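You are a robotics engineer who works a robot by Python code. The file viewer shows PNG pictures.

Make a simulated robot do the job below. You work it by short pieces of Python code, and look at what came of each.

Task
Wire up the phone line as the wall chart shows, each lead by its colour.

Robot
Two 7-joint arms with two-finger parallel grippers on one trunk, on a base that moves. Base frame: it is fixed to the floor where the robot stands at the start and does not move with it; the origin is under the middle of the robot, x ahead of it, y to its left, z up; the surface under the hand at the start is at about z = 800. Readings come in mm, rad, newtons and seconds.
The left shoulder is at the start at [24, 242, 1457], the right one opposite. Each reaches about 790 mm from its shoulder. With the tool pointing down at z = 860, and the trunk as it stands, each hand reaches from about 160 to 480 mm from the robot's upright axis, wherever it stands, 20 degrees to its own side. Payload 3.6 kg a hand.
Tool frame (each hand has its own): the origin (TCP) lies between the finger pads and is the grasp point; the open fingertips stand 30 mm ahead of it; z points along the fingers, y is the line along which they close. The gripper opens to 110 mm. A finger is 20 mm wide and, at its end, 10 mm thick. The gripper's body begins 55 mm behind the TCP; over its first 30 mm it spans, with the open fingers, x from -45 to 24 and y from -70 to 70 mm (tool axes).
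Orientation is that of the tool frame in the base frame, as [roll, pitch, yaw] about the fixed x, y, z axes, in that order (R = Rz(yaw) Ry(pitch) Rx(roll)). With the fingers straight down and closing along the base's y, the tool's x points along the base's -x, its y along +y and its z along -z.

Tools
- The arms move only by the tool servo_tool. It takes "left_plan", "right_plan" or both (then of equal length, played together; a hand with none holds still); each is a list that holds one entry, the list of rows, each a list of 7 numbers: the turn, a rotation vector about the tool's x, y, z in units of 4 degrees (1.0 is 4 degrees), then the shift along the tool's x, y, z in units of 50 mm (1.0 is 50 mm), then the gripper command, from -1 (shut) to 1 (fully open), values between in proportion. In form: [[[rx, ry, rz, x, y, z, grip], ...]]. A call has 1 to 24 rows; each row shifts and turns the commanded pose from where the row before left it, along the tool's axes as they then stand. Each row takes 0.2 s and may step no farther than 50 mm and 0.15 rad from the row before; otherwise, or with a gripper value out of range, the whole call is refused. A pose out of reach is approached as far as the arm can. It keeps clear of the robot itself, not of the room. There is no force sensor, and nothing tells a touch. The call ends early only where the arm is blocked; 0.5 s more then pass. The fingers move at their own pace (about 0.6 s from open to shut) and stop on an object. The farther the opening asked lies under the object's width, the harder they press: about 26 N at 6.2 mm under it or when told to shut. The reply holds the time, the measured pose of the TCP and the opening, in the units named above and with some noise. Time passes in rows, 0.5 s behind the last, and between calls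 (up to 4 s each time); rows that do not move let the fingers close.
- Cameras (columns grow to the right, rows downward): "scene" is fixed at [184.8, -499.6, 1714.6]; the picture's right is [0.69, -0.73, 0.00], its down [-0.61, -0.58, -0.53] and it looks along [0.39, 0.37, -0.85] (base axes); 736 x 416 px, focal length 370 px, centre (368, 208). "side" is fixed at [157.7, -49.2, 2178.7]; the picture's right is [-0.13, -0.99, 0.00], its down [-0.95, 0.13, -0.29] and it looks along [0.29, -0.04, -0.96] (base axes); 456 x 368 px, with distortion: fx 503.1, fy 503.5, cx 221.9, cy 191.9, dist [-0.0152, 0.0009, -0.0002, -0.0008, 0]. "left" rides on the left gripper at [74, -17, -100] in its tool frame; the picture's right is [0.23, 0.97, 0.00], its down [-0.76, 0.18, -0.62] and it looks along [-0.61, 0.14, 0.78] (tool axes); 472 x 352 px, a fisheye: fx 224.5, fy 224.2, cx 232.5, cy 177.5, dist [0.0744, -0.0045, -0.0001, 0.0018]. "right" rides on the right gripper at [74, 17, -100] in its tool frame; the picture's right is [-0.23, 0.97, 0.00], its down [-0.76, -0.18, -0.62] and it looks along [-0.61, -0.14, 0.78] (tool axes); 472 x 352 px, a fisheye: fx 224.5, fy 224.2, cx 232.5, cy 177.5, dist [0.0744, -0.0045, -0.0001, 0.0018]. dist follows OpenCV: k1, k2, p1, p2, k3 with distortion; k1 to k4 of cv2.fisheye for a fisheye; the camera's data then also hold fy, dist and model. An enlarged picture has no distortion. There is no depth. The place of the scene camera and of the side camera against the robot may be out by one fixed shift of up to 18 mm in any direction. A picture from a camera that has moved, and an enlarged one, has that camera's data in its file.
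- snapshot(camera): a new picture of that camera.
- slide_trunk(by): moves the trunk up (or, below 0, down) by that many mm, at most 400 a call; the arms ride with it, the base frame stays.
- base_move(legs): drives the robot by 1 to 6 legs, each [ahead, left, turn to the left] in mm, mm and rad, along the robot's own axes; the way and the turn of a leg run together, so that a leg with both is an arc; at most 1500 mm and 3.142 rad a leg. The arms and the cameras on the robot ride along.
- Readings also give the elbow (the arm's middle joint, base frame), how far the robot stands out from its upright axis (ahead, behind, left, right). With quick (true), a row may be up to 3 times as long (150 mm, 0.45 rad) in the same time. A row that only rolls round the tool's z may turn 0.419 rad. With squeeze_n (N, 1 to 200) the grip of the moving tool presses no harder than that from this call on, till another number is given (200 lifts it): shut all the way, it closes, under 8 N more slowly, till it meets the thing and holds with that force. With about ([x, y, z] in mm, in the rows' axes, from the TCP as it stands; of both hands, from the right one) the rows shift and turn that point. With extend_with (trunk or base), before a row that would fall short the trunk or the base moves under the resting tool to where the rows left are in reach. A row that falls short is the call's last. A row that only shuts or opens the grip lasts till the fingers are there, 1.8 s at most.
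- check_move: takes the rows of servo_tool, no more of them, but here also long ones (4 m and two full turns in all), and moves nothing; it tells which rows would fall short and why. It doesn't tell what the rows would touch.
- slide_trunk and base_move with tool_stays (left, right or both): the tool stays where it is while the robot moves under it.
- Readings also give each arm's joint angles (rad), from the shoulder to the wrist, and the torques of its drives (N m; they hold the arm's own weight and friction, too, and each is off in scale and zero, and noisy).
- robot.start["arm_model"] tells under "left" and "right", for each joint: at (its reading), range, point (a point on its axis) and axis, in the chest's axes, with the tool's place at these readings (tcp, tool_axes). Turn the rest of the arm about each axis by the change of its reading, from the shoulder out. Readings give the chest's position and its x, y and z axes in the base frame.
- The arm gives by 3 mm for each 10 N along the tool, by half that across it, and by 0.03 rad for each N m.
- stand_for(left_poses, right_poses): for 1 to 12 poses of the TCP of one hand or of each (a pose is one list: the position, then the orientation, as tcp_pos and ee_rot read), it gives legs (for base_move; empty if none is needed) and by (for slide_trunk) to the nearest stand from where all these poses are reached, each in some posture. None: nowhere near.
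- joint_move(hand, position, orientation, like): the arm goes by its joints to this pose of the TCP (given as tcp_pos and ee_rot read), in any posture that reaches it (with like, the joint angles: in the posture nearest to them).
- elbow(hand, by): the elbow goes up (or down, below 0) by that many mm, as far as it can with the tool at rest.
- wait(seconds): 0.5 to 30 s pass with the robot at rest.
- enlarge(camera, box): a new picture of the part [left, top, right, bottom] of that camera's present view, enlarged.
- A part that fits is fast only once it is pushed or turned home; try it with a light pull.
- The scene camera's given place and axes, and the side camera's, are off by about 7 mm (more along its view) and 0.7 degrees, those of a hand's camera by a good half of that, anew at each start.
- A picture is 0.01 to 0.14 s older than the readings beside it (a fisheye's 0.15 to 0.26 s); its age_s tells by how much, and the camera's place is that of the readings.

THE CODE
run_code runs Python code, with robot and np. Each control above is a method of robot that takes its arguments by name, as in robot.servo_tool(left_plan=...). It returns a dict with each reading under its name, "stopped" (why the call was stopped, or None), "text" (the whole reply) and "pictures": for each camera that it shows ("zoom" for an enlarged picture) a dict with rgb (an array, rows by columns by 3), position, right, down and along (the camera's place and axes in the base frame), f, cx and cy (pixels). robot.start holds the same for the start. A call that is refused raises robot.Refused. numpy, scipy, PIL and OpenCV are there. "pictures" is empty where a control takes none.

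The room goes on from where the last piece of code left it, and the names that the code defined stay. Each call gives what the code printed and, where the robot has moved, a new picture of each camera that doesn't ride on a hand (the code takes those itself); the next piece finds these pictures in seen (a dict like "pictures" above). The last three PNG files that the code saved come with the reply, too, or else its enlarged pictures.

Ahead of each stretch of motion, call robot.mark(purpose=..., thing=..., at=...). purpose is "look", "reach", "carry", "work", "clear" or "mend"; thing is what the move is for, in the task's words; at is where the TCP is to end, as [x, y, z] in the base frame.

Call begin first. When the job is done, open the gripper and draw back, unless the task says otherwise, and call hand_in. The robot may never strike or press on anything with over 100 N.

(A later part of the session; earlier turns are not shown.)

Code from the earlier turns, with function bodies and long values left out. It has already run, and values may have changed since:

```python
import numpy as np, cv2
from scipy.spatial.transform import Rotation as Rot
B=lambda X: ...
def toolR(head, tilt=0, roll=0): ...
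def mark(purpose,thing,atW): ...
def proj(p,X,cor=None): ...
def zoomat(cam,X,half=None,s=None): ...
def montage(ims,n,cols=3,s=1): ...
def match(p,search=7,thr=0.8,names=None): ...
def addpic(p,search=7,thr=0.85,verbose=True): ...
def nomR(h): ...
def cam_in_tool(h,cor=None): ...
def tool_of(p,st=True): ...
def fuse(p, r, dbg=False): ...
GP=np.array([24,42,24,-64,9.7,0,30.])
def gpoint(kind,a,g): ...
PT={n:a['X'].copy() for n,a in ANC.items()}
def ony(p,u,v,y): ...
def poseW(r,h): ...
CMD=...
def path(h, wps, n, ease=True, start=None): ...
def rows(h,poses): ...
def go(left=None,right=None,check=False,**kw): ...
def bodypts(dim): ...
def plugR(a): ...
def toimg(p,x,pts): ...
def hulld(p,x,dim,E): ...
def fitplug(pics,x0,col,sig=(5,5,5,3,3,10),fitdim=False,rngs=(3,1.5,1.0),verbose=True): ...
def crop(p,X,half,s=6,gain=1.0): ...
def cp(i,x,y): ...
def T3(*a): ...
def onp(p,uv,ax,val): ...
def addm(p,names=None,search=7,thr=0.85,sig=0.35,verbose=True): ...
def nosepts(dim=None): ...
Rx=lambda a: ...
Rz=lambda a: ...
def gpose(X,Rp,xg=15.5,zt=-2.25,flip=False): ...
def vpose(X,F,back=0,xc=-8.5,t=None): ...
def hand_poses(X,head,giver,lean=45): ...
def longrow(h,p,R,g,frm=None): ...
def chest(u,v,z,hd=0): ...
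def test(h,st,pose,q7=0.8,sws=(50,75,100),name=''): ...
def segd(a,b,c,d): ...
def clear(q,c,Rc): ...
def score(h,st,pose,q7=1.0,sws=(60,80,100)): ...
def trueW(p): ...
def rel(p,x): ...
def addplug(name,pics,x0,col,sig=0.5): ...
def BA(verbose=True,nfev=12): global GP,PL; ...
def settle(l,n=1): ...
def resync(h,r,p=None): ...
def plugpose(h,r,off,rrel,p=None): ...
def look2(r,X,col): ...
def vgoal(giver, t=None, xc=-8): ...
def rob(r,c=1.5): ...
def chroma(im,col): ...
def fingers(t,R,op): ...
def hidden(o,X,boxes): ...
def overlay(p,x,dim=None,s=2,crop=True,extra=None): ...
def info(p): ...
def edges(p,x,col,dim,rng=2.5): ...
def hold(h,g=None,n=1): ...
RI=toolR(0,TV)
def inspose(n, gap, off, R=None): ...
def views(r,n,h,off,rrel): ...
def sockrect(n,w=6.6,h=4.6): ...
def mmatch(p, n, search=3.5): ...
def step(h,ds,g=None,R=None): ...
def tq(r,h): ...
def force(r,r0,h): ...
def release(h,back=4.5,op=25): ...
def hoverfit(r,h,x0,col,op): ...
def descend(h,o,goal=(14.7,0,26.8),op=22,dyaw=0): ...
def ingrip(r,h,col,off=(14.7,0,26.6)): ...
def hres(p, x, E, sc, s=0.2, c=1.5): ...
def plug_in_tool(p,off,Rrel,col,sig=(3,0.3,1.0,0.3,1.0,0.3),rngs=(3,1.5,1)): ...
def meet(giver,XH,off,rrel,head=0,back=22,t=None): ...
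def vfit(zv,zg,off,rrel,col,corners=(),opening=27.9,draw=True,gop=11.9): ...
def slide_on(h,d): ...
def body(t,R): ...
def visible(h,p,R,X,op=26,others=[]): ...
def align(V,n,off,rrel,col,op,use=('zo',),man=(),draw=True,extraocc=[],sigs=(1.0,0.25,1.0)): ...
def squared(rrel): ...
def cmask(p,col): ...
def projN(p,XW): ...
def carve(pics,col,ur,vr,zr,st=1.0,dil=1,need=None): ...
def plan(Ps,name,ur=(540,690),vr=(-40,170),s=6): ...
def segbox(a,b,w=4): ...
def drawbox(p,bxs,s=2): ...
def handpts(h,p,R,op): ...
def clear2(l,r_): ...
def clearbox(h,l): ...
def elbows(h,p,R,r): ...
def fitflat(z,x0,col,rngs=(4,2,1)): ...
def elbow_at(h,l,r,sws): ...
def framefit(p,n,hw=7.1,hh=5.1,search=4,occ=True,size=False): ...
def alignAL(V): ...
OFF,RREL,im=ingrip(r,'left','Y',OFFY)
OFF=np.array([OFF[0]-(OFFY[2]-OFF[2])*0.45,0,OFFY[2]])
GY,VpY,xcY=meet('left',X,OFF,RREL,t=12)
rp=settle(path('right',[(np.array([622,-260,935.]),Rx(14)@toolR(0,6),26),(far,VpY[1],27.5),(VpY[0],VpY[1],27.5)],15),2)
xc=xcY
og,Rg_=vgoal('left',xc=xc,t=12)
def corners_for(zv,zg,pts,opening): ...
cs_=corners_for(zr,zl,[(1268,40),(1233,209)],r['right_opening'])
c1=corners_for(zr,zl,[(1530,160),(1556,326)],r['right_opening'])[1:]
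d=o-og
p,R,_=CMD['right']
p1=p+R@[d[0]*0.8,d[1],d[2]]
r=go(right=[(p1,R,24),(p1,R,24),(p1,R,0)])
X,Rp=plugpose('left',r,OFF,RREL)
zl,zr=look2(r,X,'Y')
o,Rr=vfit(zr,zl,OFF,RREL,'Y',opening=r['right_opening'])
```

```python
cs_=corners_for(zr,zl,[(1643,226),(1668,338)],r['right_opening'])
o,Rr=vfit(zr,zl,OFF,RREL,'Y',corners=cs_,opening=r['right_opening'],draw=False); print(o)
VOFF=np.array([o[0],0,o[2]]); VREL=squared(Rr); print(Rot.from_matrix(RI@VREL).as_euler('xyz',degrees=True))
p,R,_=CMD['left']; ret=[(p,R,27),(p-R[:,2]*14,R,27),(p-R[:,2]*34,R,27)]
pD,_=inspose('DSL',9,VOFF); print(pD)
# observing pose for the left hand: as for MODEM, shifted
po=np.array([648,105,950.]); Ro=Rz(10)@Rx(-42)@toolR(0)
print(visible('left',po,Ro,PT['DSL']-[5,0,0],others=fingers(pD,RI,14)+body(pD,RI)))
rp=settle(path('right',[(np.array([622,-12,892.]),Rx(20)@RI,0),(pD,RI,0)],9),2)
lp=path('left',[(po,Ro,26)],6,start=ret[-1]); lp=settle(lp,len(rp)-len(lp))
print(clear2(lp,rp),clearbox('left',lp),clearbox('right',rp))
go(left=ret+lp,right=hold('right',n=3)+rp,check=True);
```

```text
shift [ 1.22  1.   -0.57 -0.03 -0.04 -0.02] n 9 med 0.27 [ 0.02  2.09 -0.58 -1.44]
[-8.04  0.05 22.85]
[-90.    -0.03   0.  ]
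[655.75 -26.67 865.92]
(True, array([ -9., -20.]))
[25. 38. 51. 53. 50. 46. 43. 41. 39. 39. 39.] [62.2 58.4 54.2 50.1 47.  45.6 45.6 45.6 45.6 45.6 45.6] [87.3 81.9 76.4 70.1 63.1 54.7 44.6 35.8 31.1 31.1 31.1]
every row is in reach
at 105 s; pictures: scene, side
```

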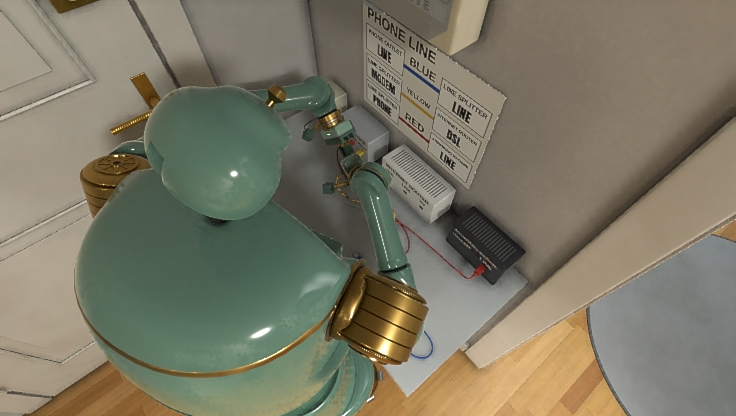

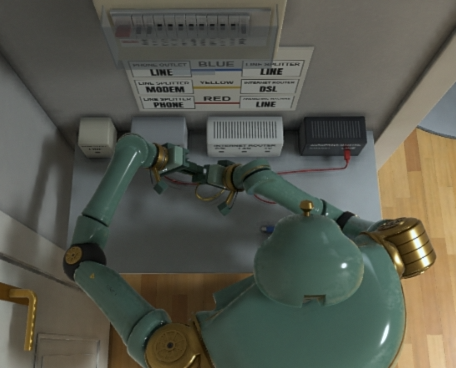

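```python
mark('clear','yellow lead far plug (passed to the right hand)',ret[-1][0])
r=go(left=ret)
mark('carry','yellow lead far plug to router DSL',pD)
r=go(left=lp,right=rp)
V,xp=views(r,'DSL','right',VOFF,VREL)
d,x,o2=align(V,'DSL',VOFF,VREL,'Y',14,use=('zo',))
```

```text
t 106.0 stopped: None base [164.6, -218.6, 0.3] chest [214.0, -203.0, 1194.3]
  left tcp [627.54  77.81 936.5 ] rpy [-45.35   0.06   0.02] open 26.9 elbow [ 346.  285. 1092.] sw 77 q [ 1.33  0.51 -1.33  1.31  2.46 -1.55  0.68]
  right tcp [599.67  19.94 906.4 ] rpy [45.58 -8.25 -8.69] open 13.9 elbow [ 463. -347.  900.] sw 19 q [ 0.43  0.09 -0.65  2.01  0.83 -1.64  1.8 ]
  err left [-0.21 -0.51  1.28] [-0.35  0.06  0.02]
t 108.2 stopped: None base [164.6, -218.6, 0.3] chest [214.1, -203.0, 1194.0]
  left tcp [646.57 103.41 951.6 ] rpy [-42.15   0.     9.77] open 26.9 elbow [ 345.  294. 1109.] sw 79 q [ 1.39  0.55 -1.36  1.32  2.39 -1.46  0.78]
  right tcp [656.42 -27.16 867.7 ] rpy [ -0.03 -11.86  -0.1 ] open 13.9 elbow [ 497. -265.  937.] sw 17 q [ 0.67 -0.11 -0.6   1.59  1.12 -2.63  2.13]
  err left [-1.43 -1.59  1.6 ] [-0.14 -0.03 -0.23]
  err right [ 0.67 -0.48  1.78] [-0.03  0.14 -0.1 ]
  cam [655.88 -26.06 867.92] tcp [656.42 -27.16 867.7 ] fk [654.9  -26.92 868.14] [-0.02  0.01 -0.07] [ 0.06  0.03 -0.04]
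  cam [647.07 103.97 951.  ] tcp [646.57 103.41 951.6 ] fk [646.   102.92 951.75] [ 0.05  0.05 -0.01] [ 0.11  0.05 -0.07]
tip-socket [-8.72  0.16  2.64] sd [0.3  0.25 0.38] plug rpy [-90.06  -0.04   0.19] in-hand [ 0.36 -0.16 -0.4  -0.   -0.14 -0.23] shifts [ 0.64 -0.36  0.33  0.15  0.04  0.72] n {'A': 31, 'zo': 13} [('A', 'LAN'), ('A', 'Su3'), ('A', 'LAN'), ('A', 'TV'), ('A', 'Rt3'), ('A', 'DSL'), ('zo', 'DSL')] max 1.8
at 108 s; pictures: scene, side, a.png
```

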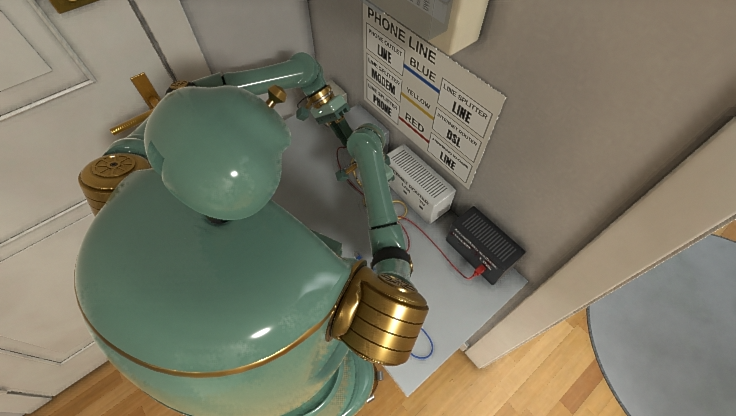

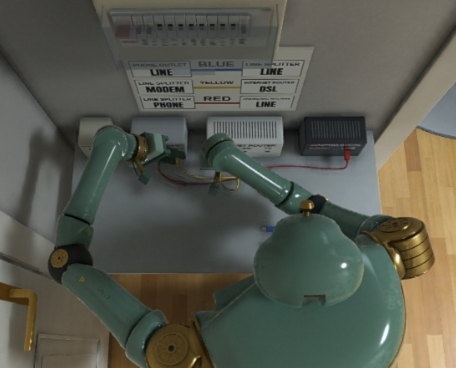

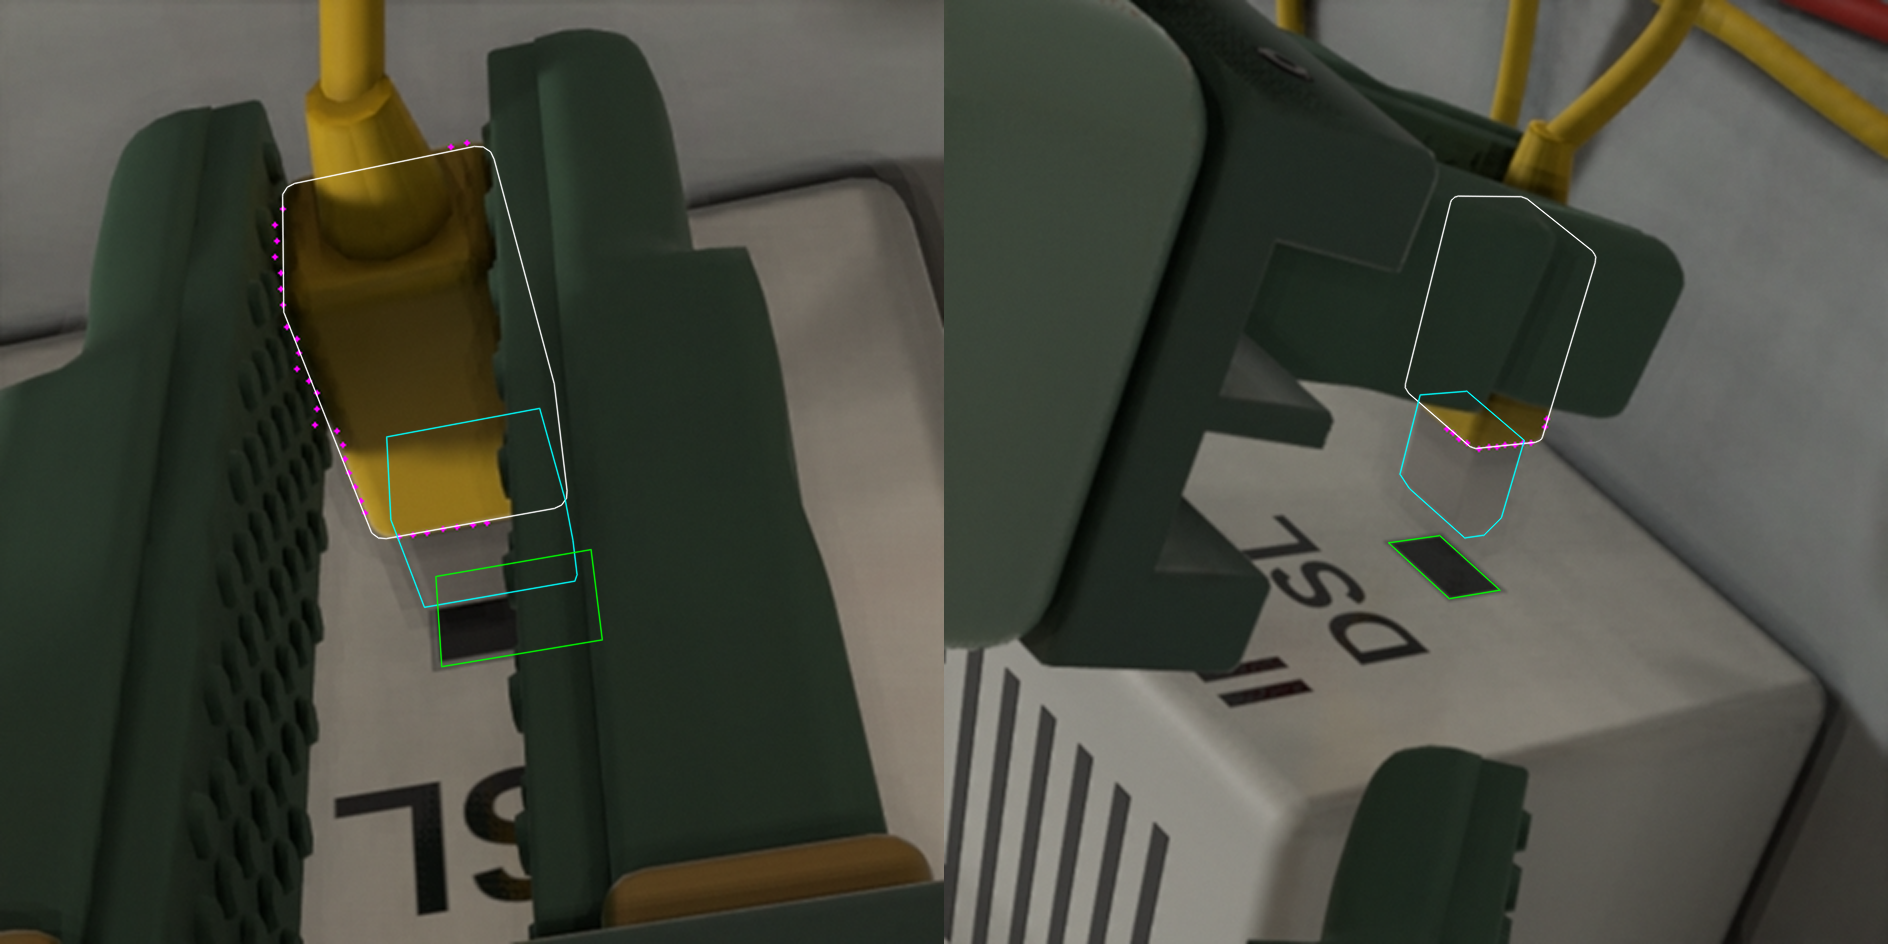

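```python
VOFF=o2.copy()
r=go(right=step('right',[(3,-0.1,-2.3),(7,-0.1,-2.3),(7,-0.1,-2.3),(7,-0.1,-2.3)]))
V,xp=views(r,'DSL','right',VOFF,VREL)
d,x,o2=align(V,'DSL',VOFF,VREL,'Y',14,use=('zo',))
```

```text
t 109.1 stopped: None base [164.6, -218.6, 0.3] chest [214.1, -203.0, 1194.0]
  left tcp [646.58 103.31 951.6 ] rpy [-42.15   0.     9.77] open 26.9 elbow [ 345.  294. 1109.] sw 79 q [ 1.39  0.55 -1.36  1.32  2.39 -1.46  0.78]
  right tcp [663.68 -27.88 864.7 ] rpy [  0.03 -11.86  -0.1 ] open 13.9 elbow [ 504. -272.  938.] sw 18 q [ 0.69 -0.09 -0.61  1.58  1.11 -2.59  2.1 ]
  err right [ 0.93 -1.11  1.08] [ 0.03  0.14 -0.09]
  cam [663.27 -27.35 864.94] tcp [663.68 -27.88 864.7 ] fk [661.89 -28.15 865.48] [-0.    0.03 -0.09] [-0.02 -0.03 -0.04]
  cam [646.96 103.94 950.99] tcp [646.58 103.31 951.6 ] fk [646.   102.92 951.75] [ 0.06  0.04 -0.01] [ 0.12  0.05 -0.07]
mmatch failed 0.6045587772081321
tip-socket [-1.6  -1.6  -0.37] sd [0.43 0.32 0.46] plug rpy [-90.01  -0.12   0.04] in-hand [ 0.11  0.15 -0.11  0.04 -0.21 -0.05] shifts [ 0.49 -0.94  0.18  0.36 -0.33  0.69] n {'A': 15, 'zo': 8} [('A', 'LAN'), ('A', 'Su3'), ('A', 'LAN'), ('A', 'TV'), ('A', 'Rt3'), ('zo', 'Rt1')] max 0.8
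at 109 s; pictures: scene, side, a.png
```

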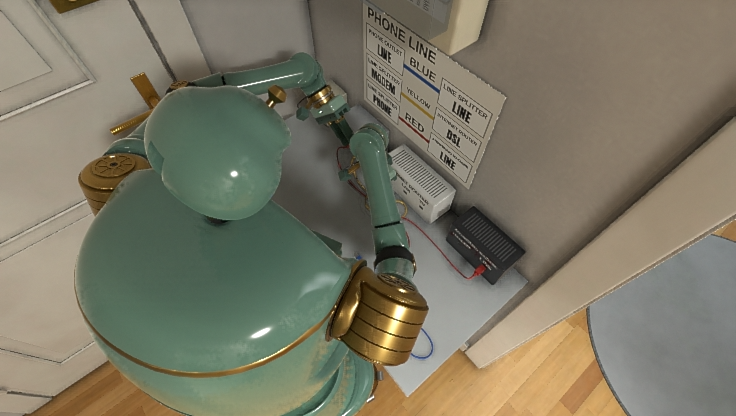

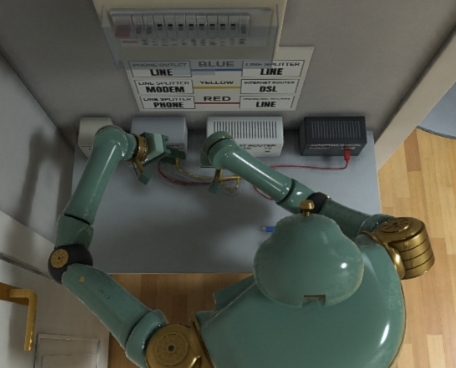

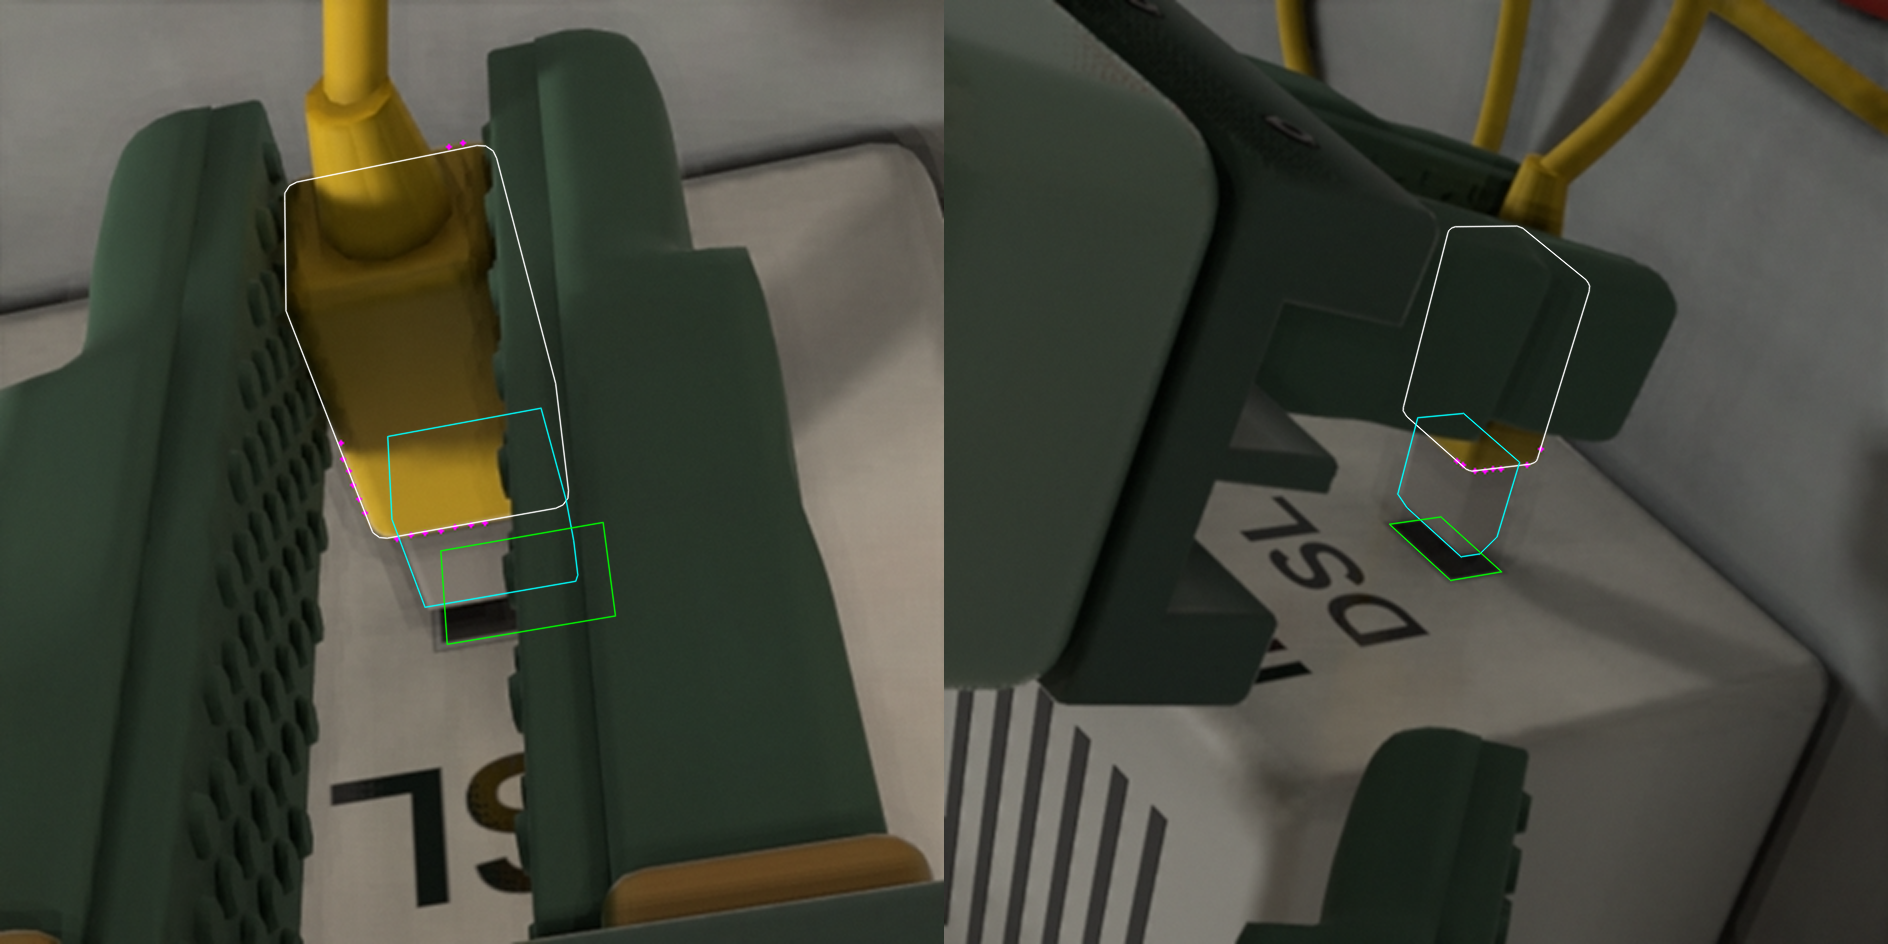

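```python
r=go(right=step('right',[(0.9,1.6,0.5)]*3))
V,xp=views(r,'DSL','right',VOFF,VREL)
d,x,o2=align(V,'DSL',VOFF,VREL,'Y',14,use=('zo',))
```

```text
t 109.8 stopped: None base [164.6, -218.6, 0.3] chest [214.2, -203.0, 1194.0]
  left tcp [646.57 103.41 951.6 ] rpy [-42.15   0.     9.77] open 26.9 elbow [ 345.  294. 1109.] sw 79 q [ 1.39  0.55 -1.36  1.32  2.39 -1.46  0.78]
  right tcp [664.27 -27.   865.5 ] rpy [  0.03 -11.86  -0.1 ] open 13.9 elbow [ 507. -264.  938.] sw 18 q [ 0.69 -0.09 -0.61  1.57  1.11 -2.58  2.1 ]
  err right [ 0.62 -1.83  1.38] [ 0.03  0.14 -0.09]
  cam [664.49 -26.77 865.95] tcp [664.27 -27.   865.5 ] fk [662.92 -26.97 865.7 ] [-0.01  0.04 -0.03] [0.04 0.05 0.04]
  cam [647.05 103.95 950.89] tcp [646.57 103.41 951.6 ] fk [646.08 102.93 951.7 ] [ 0.05  0.04 -0.01] [ 0.11  0.05 -0.07]
mmatch failed 0.5078433167539206
tip-socket [-0.58 -0.51  0.41] sd [0.43 0.32 0.47] plug rpy [-89.99  -0.14  -0.02] in-hand [ 0.16  0.15 -0.18  0.03 -0.21 -0.04] shifts [ 0.35 -0.39 -0.12  0.27 -0.41  0.76] n {'A': 15, 'zo': 7} [('A', 'LAN'), ('A', 'Su3'), ('A', 'LAN'), ('A', 'TV'), ('A', 'Rt3'), ('zo', 'Rt1')] max 0.7
at 110 s; pictures: scene, side, a.png
```

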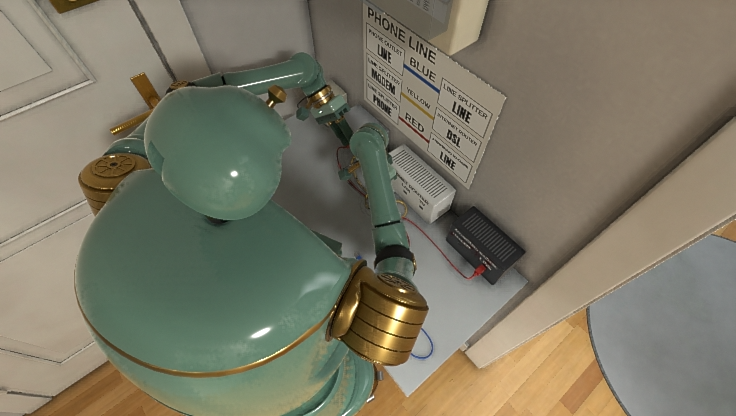

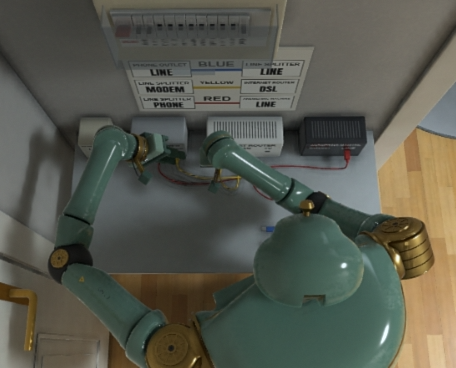

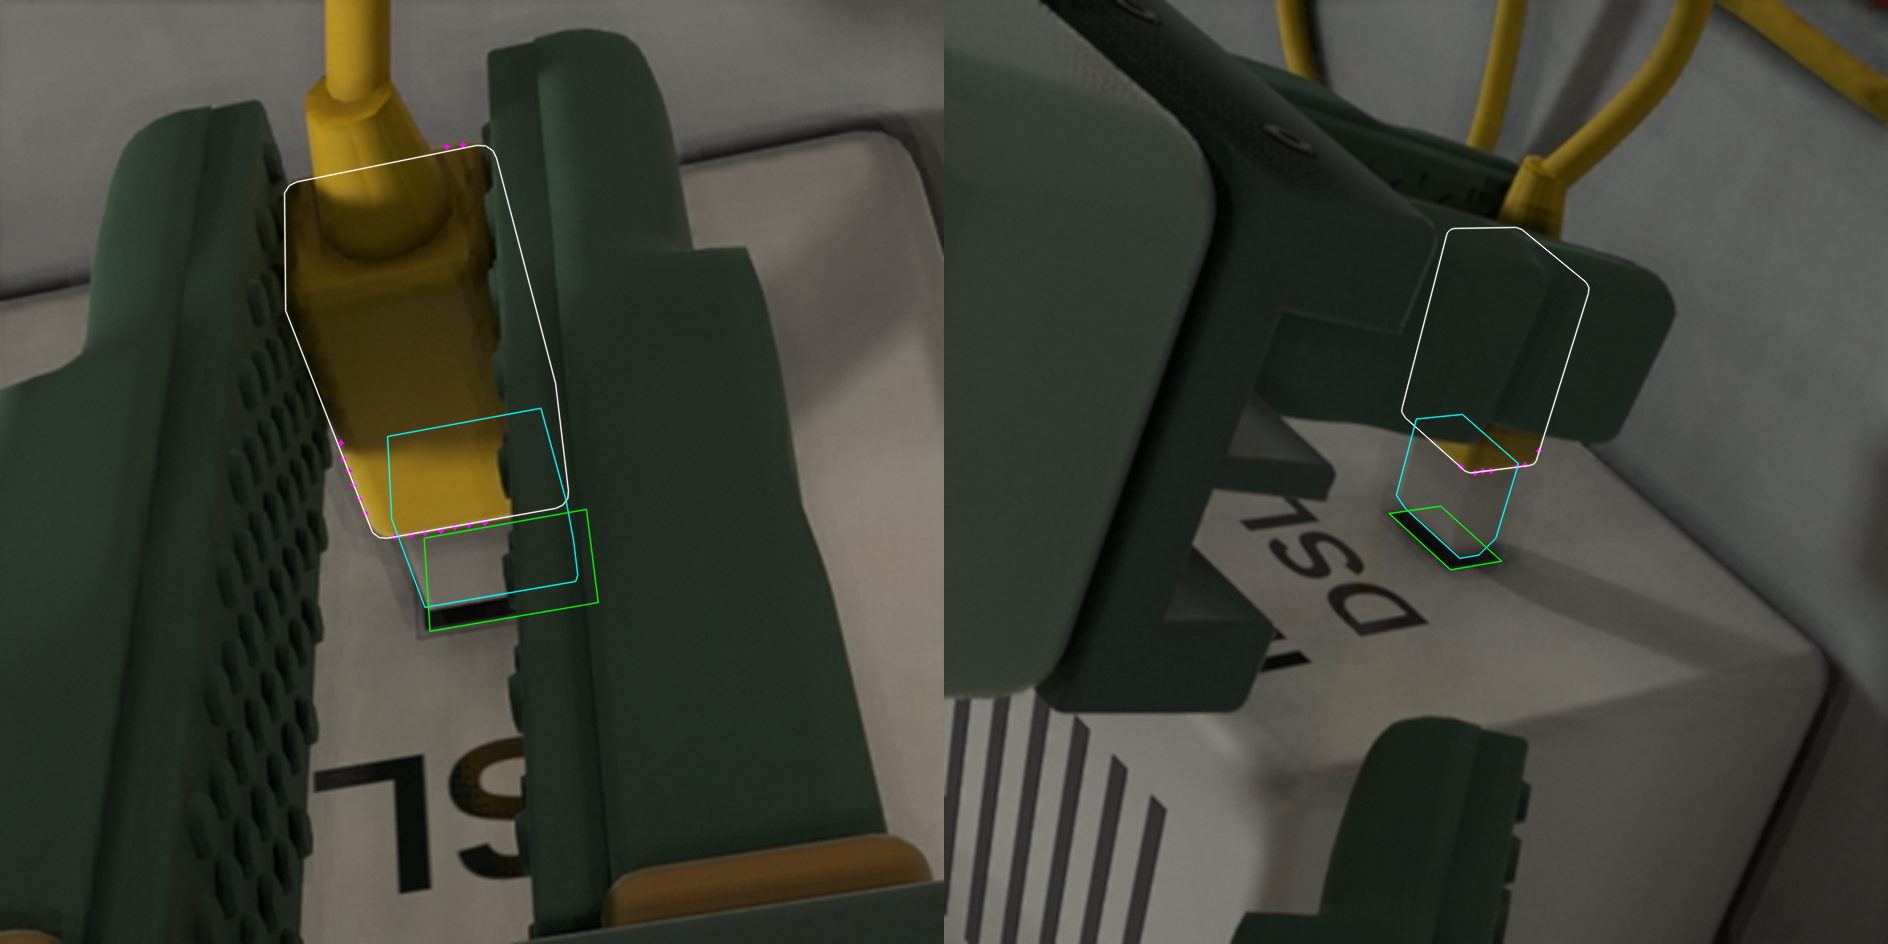

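```python
r0=r
mark('work','yellow lead plug into router DSL',CMD['right'][0]+[14,0.6,0])
r=go(right=step('right',[(0.8,0.6,0),(4,0.6,0),(7.5,0.6,0),(7.5,0.6,0)]))
V,xp=views(r,'DSL','right',VOFF,VREL)
d,x,o2=align(V,'DSL',VOFF,VREL,'Y',14,use=('zo',)); print(force(r,r0,'right'))
```

```text
t 110.7 stopped: None base [164.5, -218.6, 0.3] chest [213.7, -203.3, 1194.0]
  left tcp [646.32 102.97 951.8 ] rpy [-42.03  -0.06   9.71] open 26.9 elbow [ 345.  294. 1109.] sw 79 q [ 1.39  0.55 -1.36  1.32  2.39 -1.46  0.78]
  right tcp [669.98 -27.43 865.  ] rpy [  0.02 -11.63  -0.33] open 13.9 elbow [ 511. -263.  943.] sw 19 q [ 0.71 -0.09 -0.61  1.54  1.11 -2.56  2.08]
  err right [-1.17 -2.86  0.88] [ 0.02  0.37 -0.32]
  cam [668.73 -26.19 865.03] tcp [669.98 -27.43 865.  ] fk [668.07 -26.59 865.52] [ 0.11 -0.1  -0.1 ] [ 0.09 -0.08  0.  ]
  cam [646.73 103.51 951.2 ] tcp [646.32 102.97 951.8 ] fk [645.75 102.57 951.94] [ 0.16  0.01 -0.05] [ 0.11  0.05 -0.07]
mmatch failed 0.5634172222039475
tip-socket [ 2.39 -0.13 -0.41] sd [0.65 0.33 0.61] plug rpy [-90.13   0.23  -0.09] in-hand [ 0.25  0.08 -0.25  0.01 -0.19 -0.14] shifts [-0.7  -0.4   0.18 -0.26 -0.2   0.  ] n {'A': 18, 'zo': 1} [('A', 'LAN'), ('A', 'Rt2'), ('A', 'Su3'), ('A', 'LAN'), ('A', 'TV'), ('A', 'Rt3')] max 1.6
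[ 7.95  6.44 -1.87]
at 111 s; pictures: scene, side, a.png
```

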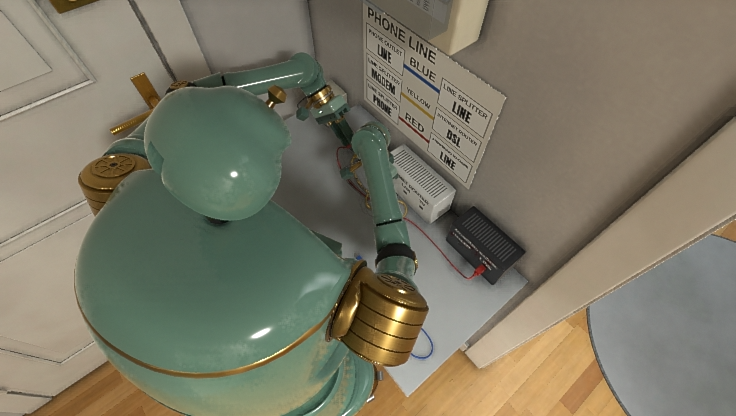

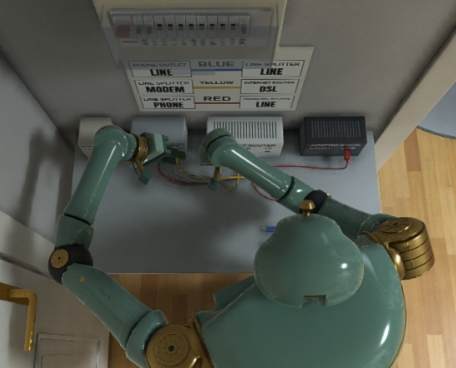

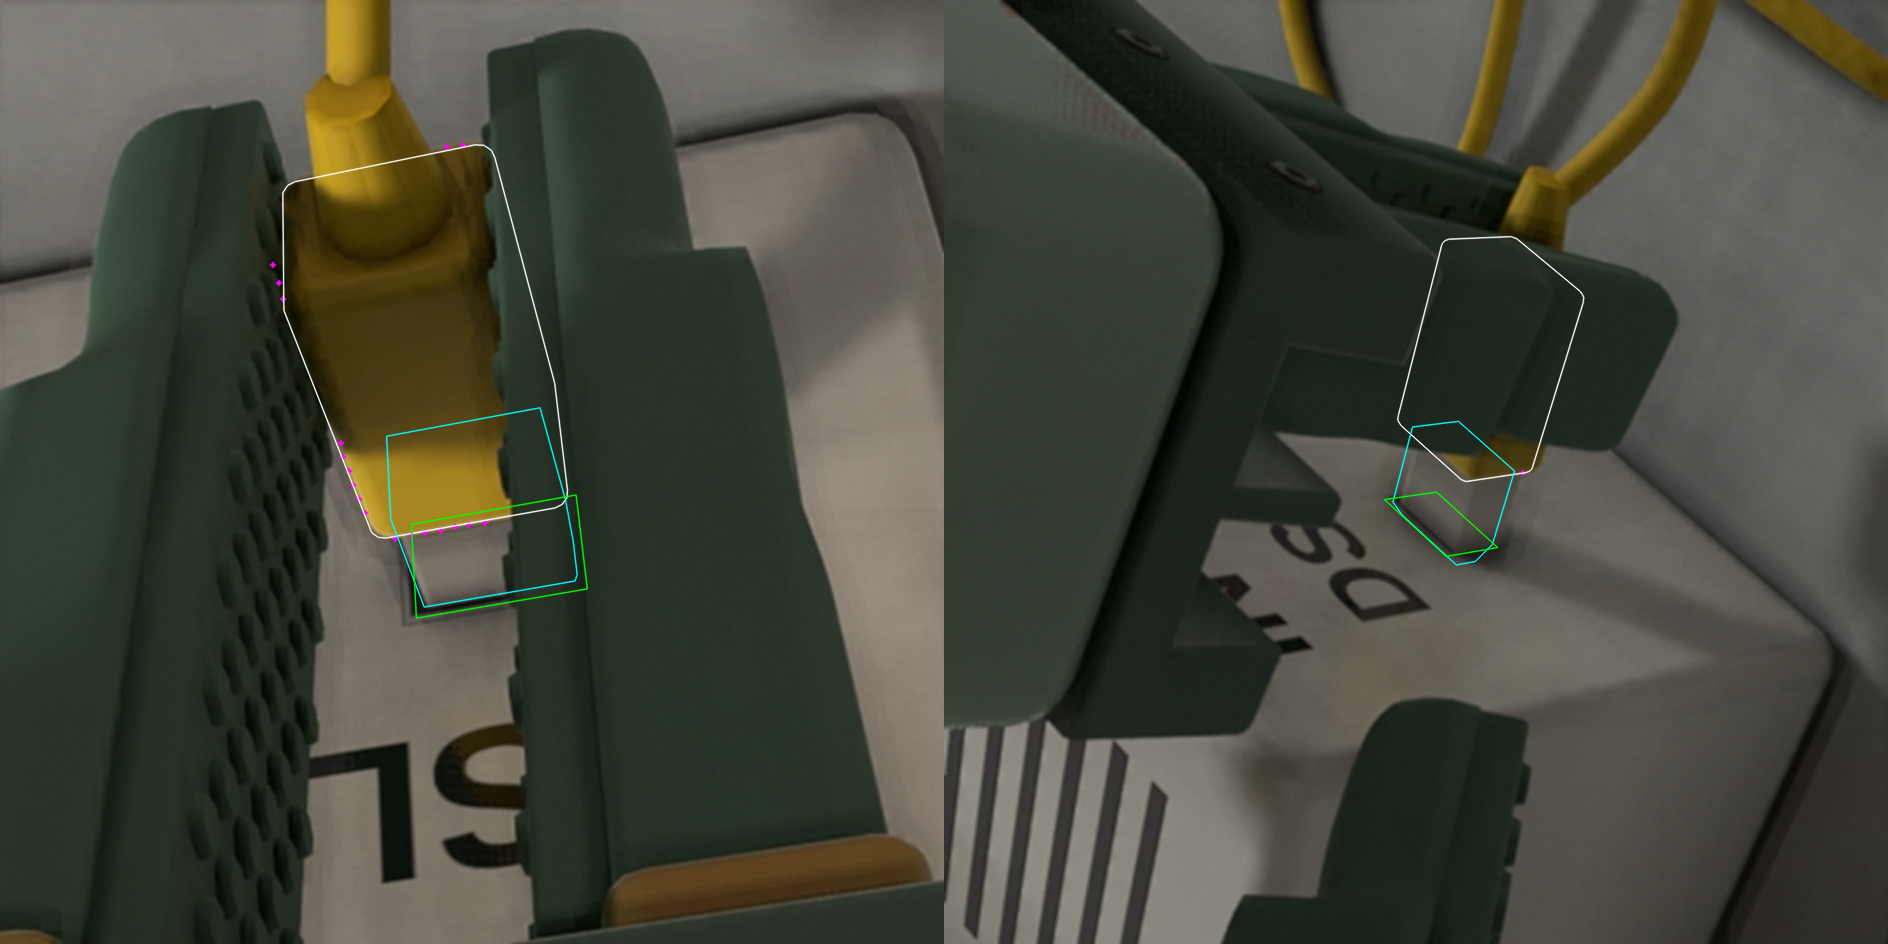

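```python
r=go(right=step('right',[(4,-0.3,0),(8,-0.4,0),(12,-0.4,0),(16.3,-0.4,0),(16.3,-0.4,0),(16.3,-0.4,0)]))
V,xp=views(r,'DSL','right',VOFF,VREL)
d,x,o2=align(V,'DSL',VOFF,VREL,'Y',14,use=('zo',)); print(force(r,r0,'right'))
```

```text
t 112.0 stopped: None base [164.4, -218.6, 0.3] chest [213.1, -202.6, 1193.7]
  left tcp [644.48 102.42 952.7 ] rpy [-42.03  -0.17   9.71] open 26.9 elbow [ 342.  295. 1107.] sw 79 q [ 1.39  0.55 -1.36  1.32  2.39 -1.46  0.78]
  right tcp [678.41 -26.39 865.1 ] rpy [ -0.09 -10.83  -0.21] open 13.9 elbow [ 517. -265.  950.] sw 20 q [ 0.74 -0.08 -0.6   1.5   1.12 -2.52  2.05]
  err right [-9.04 -1.42  0.98] [-0.09  1.17 -0.23]
  cam [679.45 -24.95 866.27] tcp [678.41 -26.39 865.1 ] fk [679.59 -25.29 865.63] [-0.02  0.13 -0.07] [ 0.02  0.05 -0.03]
  cam [645.89 103.61 952.72] tcp [644.48 102.42 952.7 ] fk [645.47 103.39 952.6 ] [ 0.06  0.05 -0.1 ] [ 0.03  0.09 -0.1 ]
mmatch failed -0.15302788589294308
tip-socket [13.48 -0.37 -0.28] sd [0.68 0.33 0.64] plug rpy [-90.08   0.82  -0.15] in-hand [ 0.31  0.03 -0.32  0.02 -0.19 -0.01] shifts [-0.05 -1.85 -0.62  0.    0.    0.  ] n {'A': 15, 'zo': 0} [('A', 'LAN'), ('A', 'Rt2'), ('A', 'Su3'), ('A', 'LAN'), ('A', 'TV'), ('A', 'Rt2'), ('A', 'Rt3')] max 1.3
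[26.39 11.96 -2.23]
at 112 s; pictures: scene, side, a.png
```

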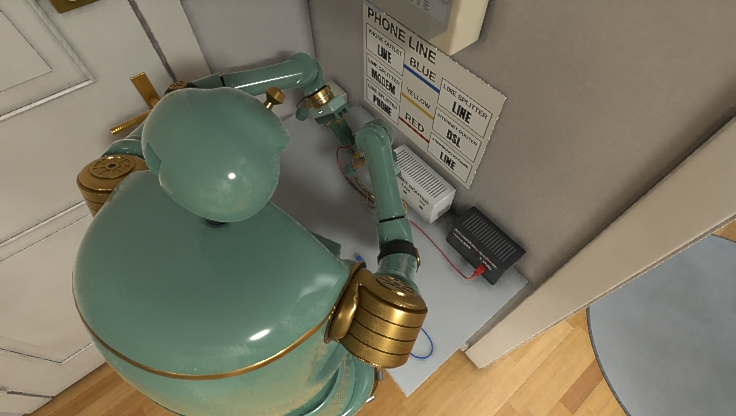

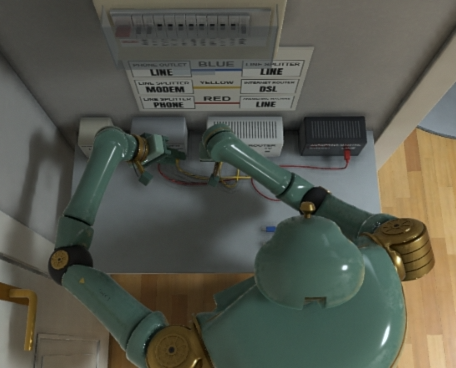

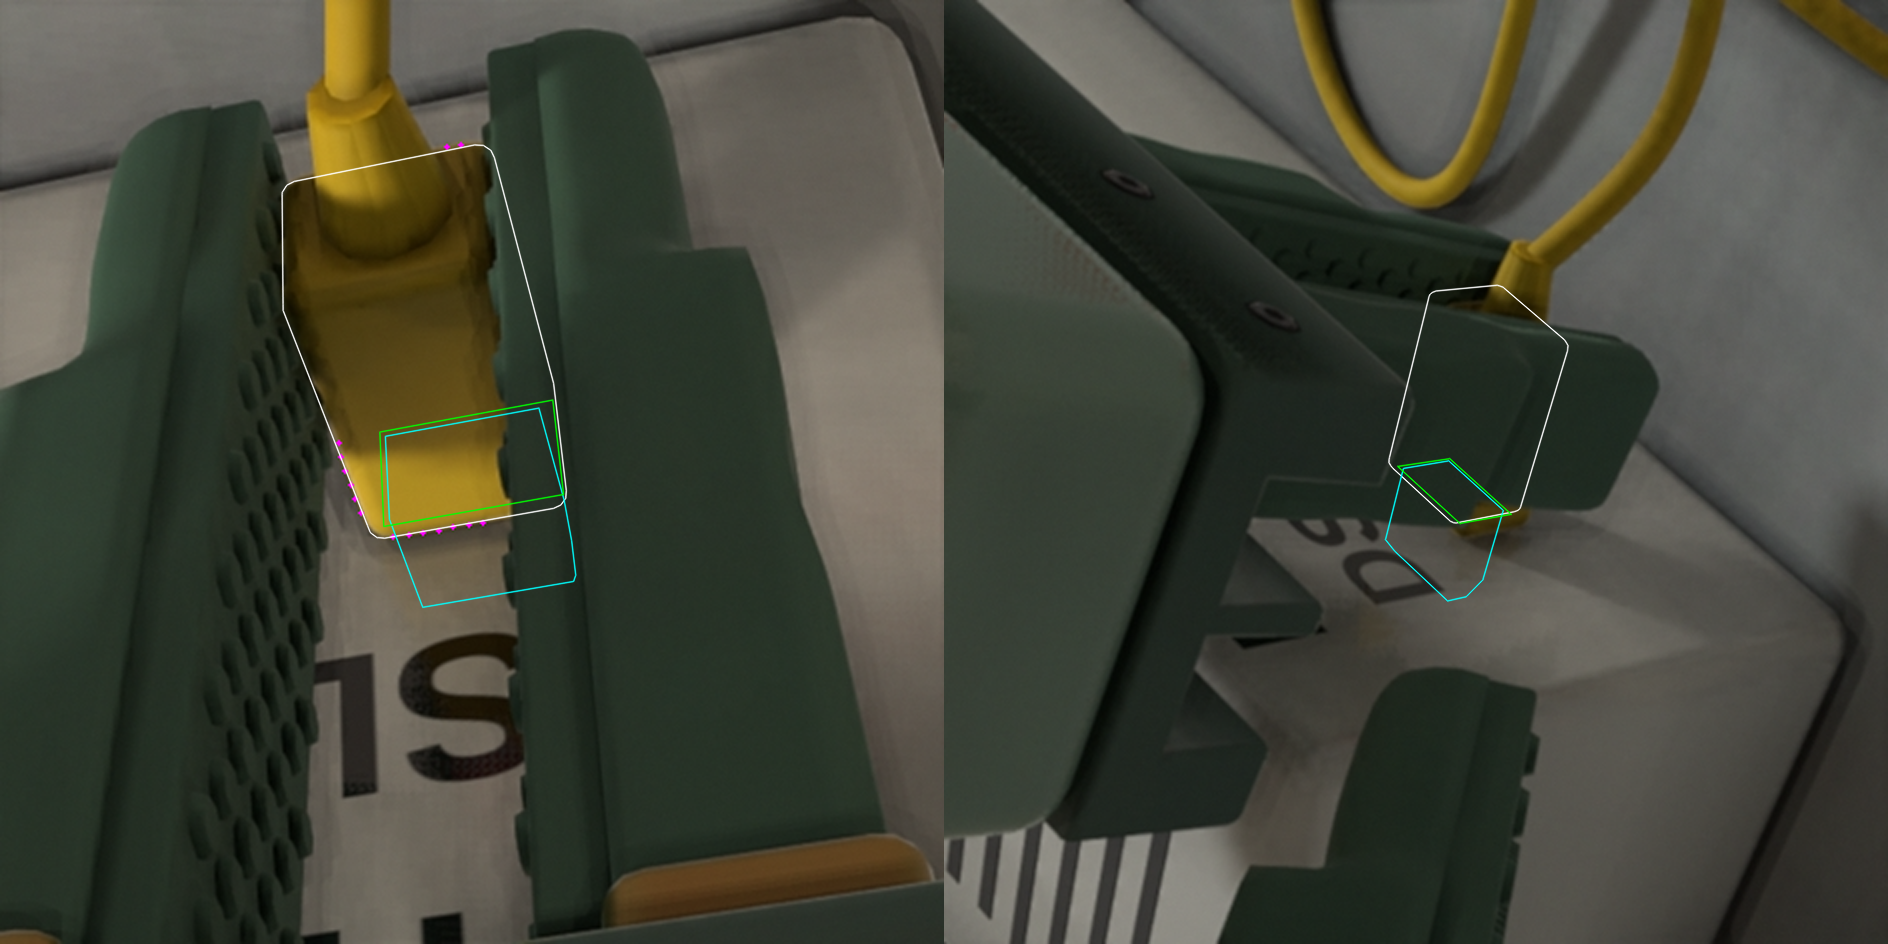

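```python
r=go(right=step('right',[(-5,-0.3,0),(-10,-0.6,0),(-12.7,-0.6,0),(-12.7,-0.6,0),(-12.7,-0.6,0)]))
V,xp=views(r,'DSL','right',VOFF,VREL)
d,x,o2=align(V,'DSL',VOFF,VREL,'Y',14,use=('zo',)); print(force(r,r0,'right'))
zb=zoomat('side',B([480,-200,807]),half=70); zc=zoomat('scene',B([470,-200,807]),half=90); montage([zb,zc],'b.png',2,1.3)
```

```text
t 113.1 stopped: None base [164.9, -218.5, 0.3] chest [216.0, -203.2, 1193.1]
  left tcp [649.63 103.92 951.4 ] rpy [-42.2    0.06   9.77] open 26.9 elbow [ 345.  293. 1108.] sw 79 q [ 1.39  0.55 -1.36  1.32  2.4  -1.46  0.78]
  right tcp [677.15 -26.76 864.1 ] rpy [  0.21 -12.09  -0.1 ] open 13.9 elbow [ 514. -266.  945.] sw 19 q [ 0.72 -0.08 -0.61  1.54  1.1  -2.53  2.05]
  err right [ 2.4  -1.19 -0.02] [ 0.2  -0.09 -0.05]
  cam [678.38 -26.65 865.57] tcp [677.15 -26.76 864.1 ] fk [676.84 -27.45 864.75] [ 0.07 -0.05 -0.1 ] [-0.05 -0.03 -0.06]
  cam [648.41 104.95 951.29] tcp [649.63 103.92 951.4 ] fk [647.8  103.2  950.26] [-0.05 -0.02  0.04] [-0.03  0.    0.01]
mmatch failed -1.0
tip-socket [13.15 -0.66 -0.24] sd [0.64 0.33 0.6 ] plug rpy [-89.92  -0.22   0.12] in-hand [ 0.34 -0.01 -0.31  0.03 -0.14 -0.08] shifts [ 0.34 -0.62 -0.55 -0.04 -0.51  0.41] n {'A': 22, 'zo': 2} [('A', 'LAN'), ('A', 'Rt2'), ('A', 'Su3'), ('A', 'LAN'), ('A', 'TV'), ('A', 'Rt2'), ('A', 'Rt3')] max 1.5
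[-5.03  0.31  2.25]
at 113 s; pictures: scene, side, a.png, b.png
```

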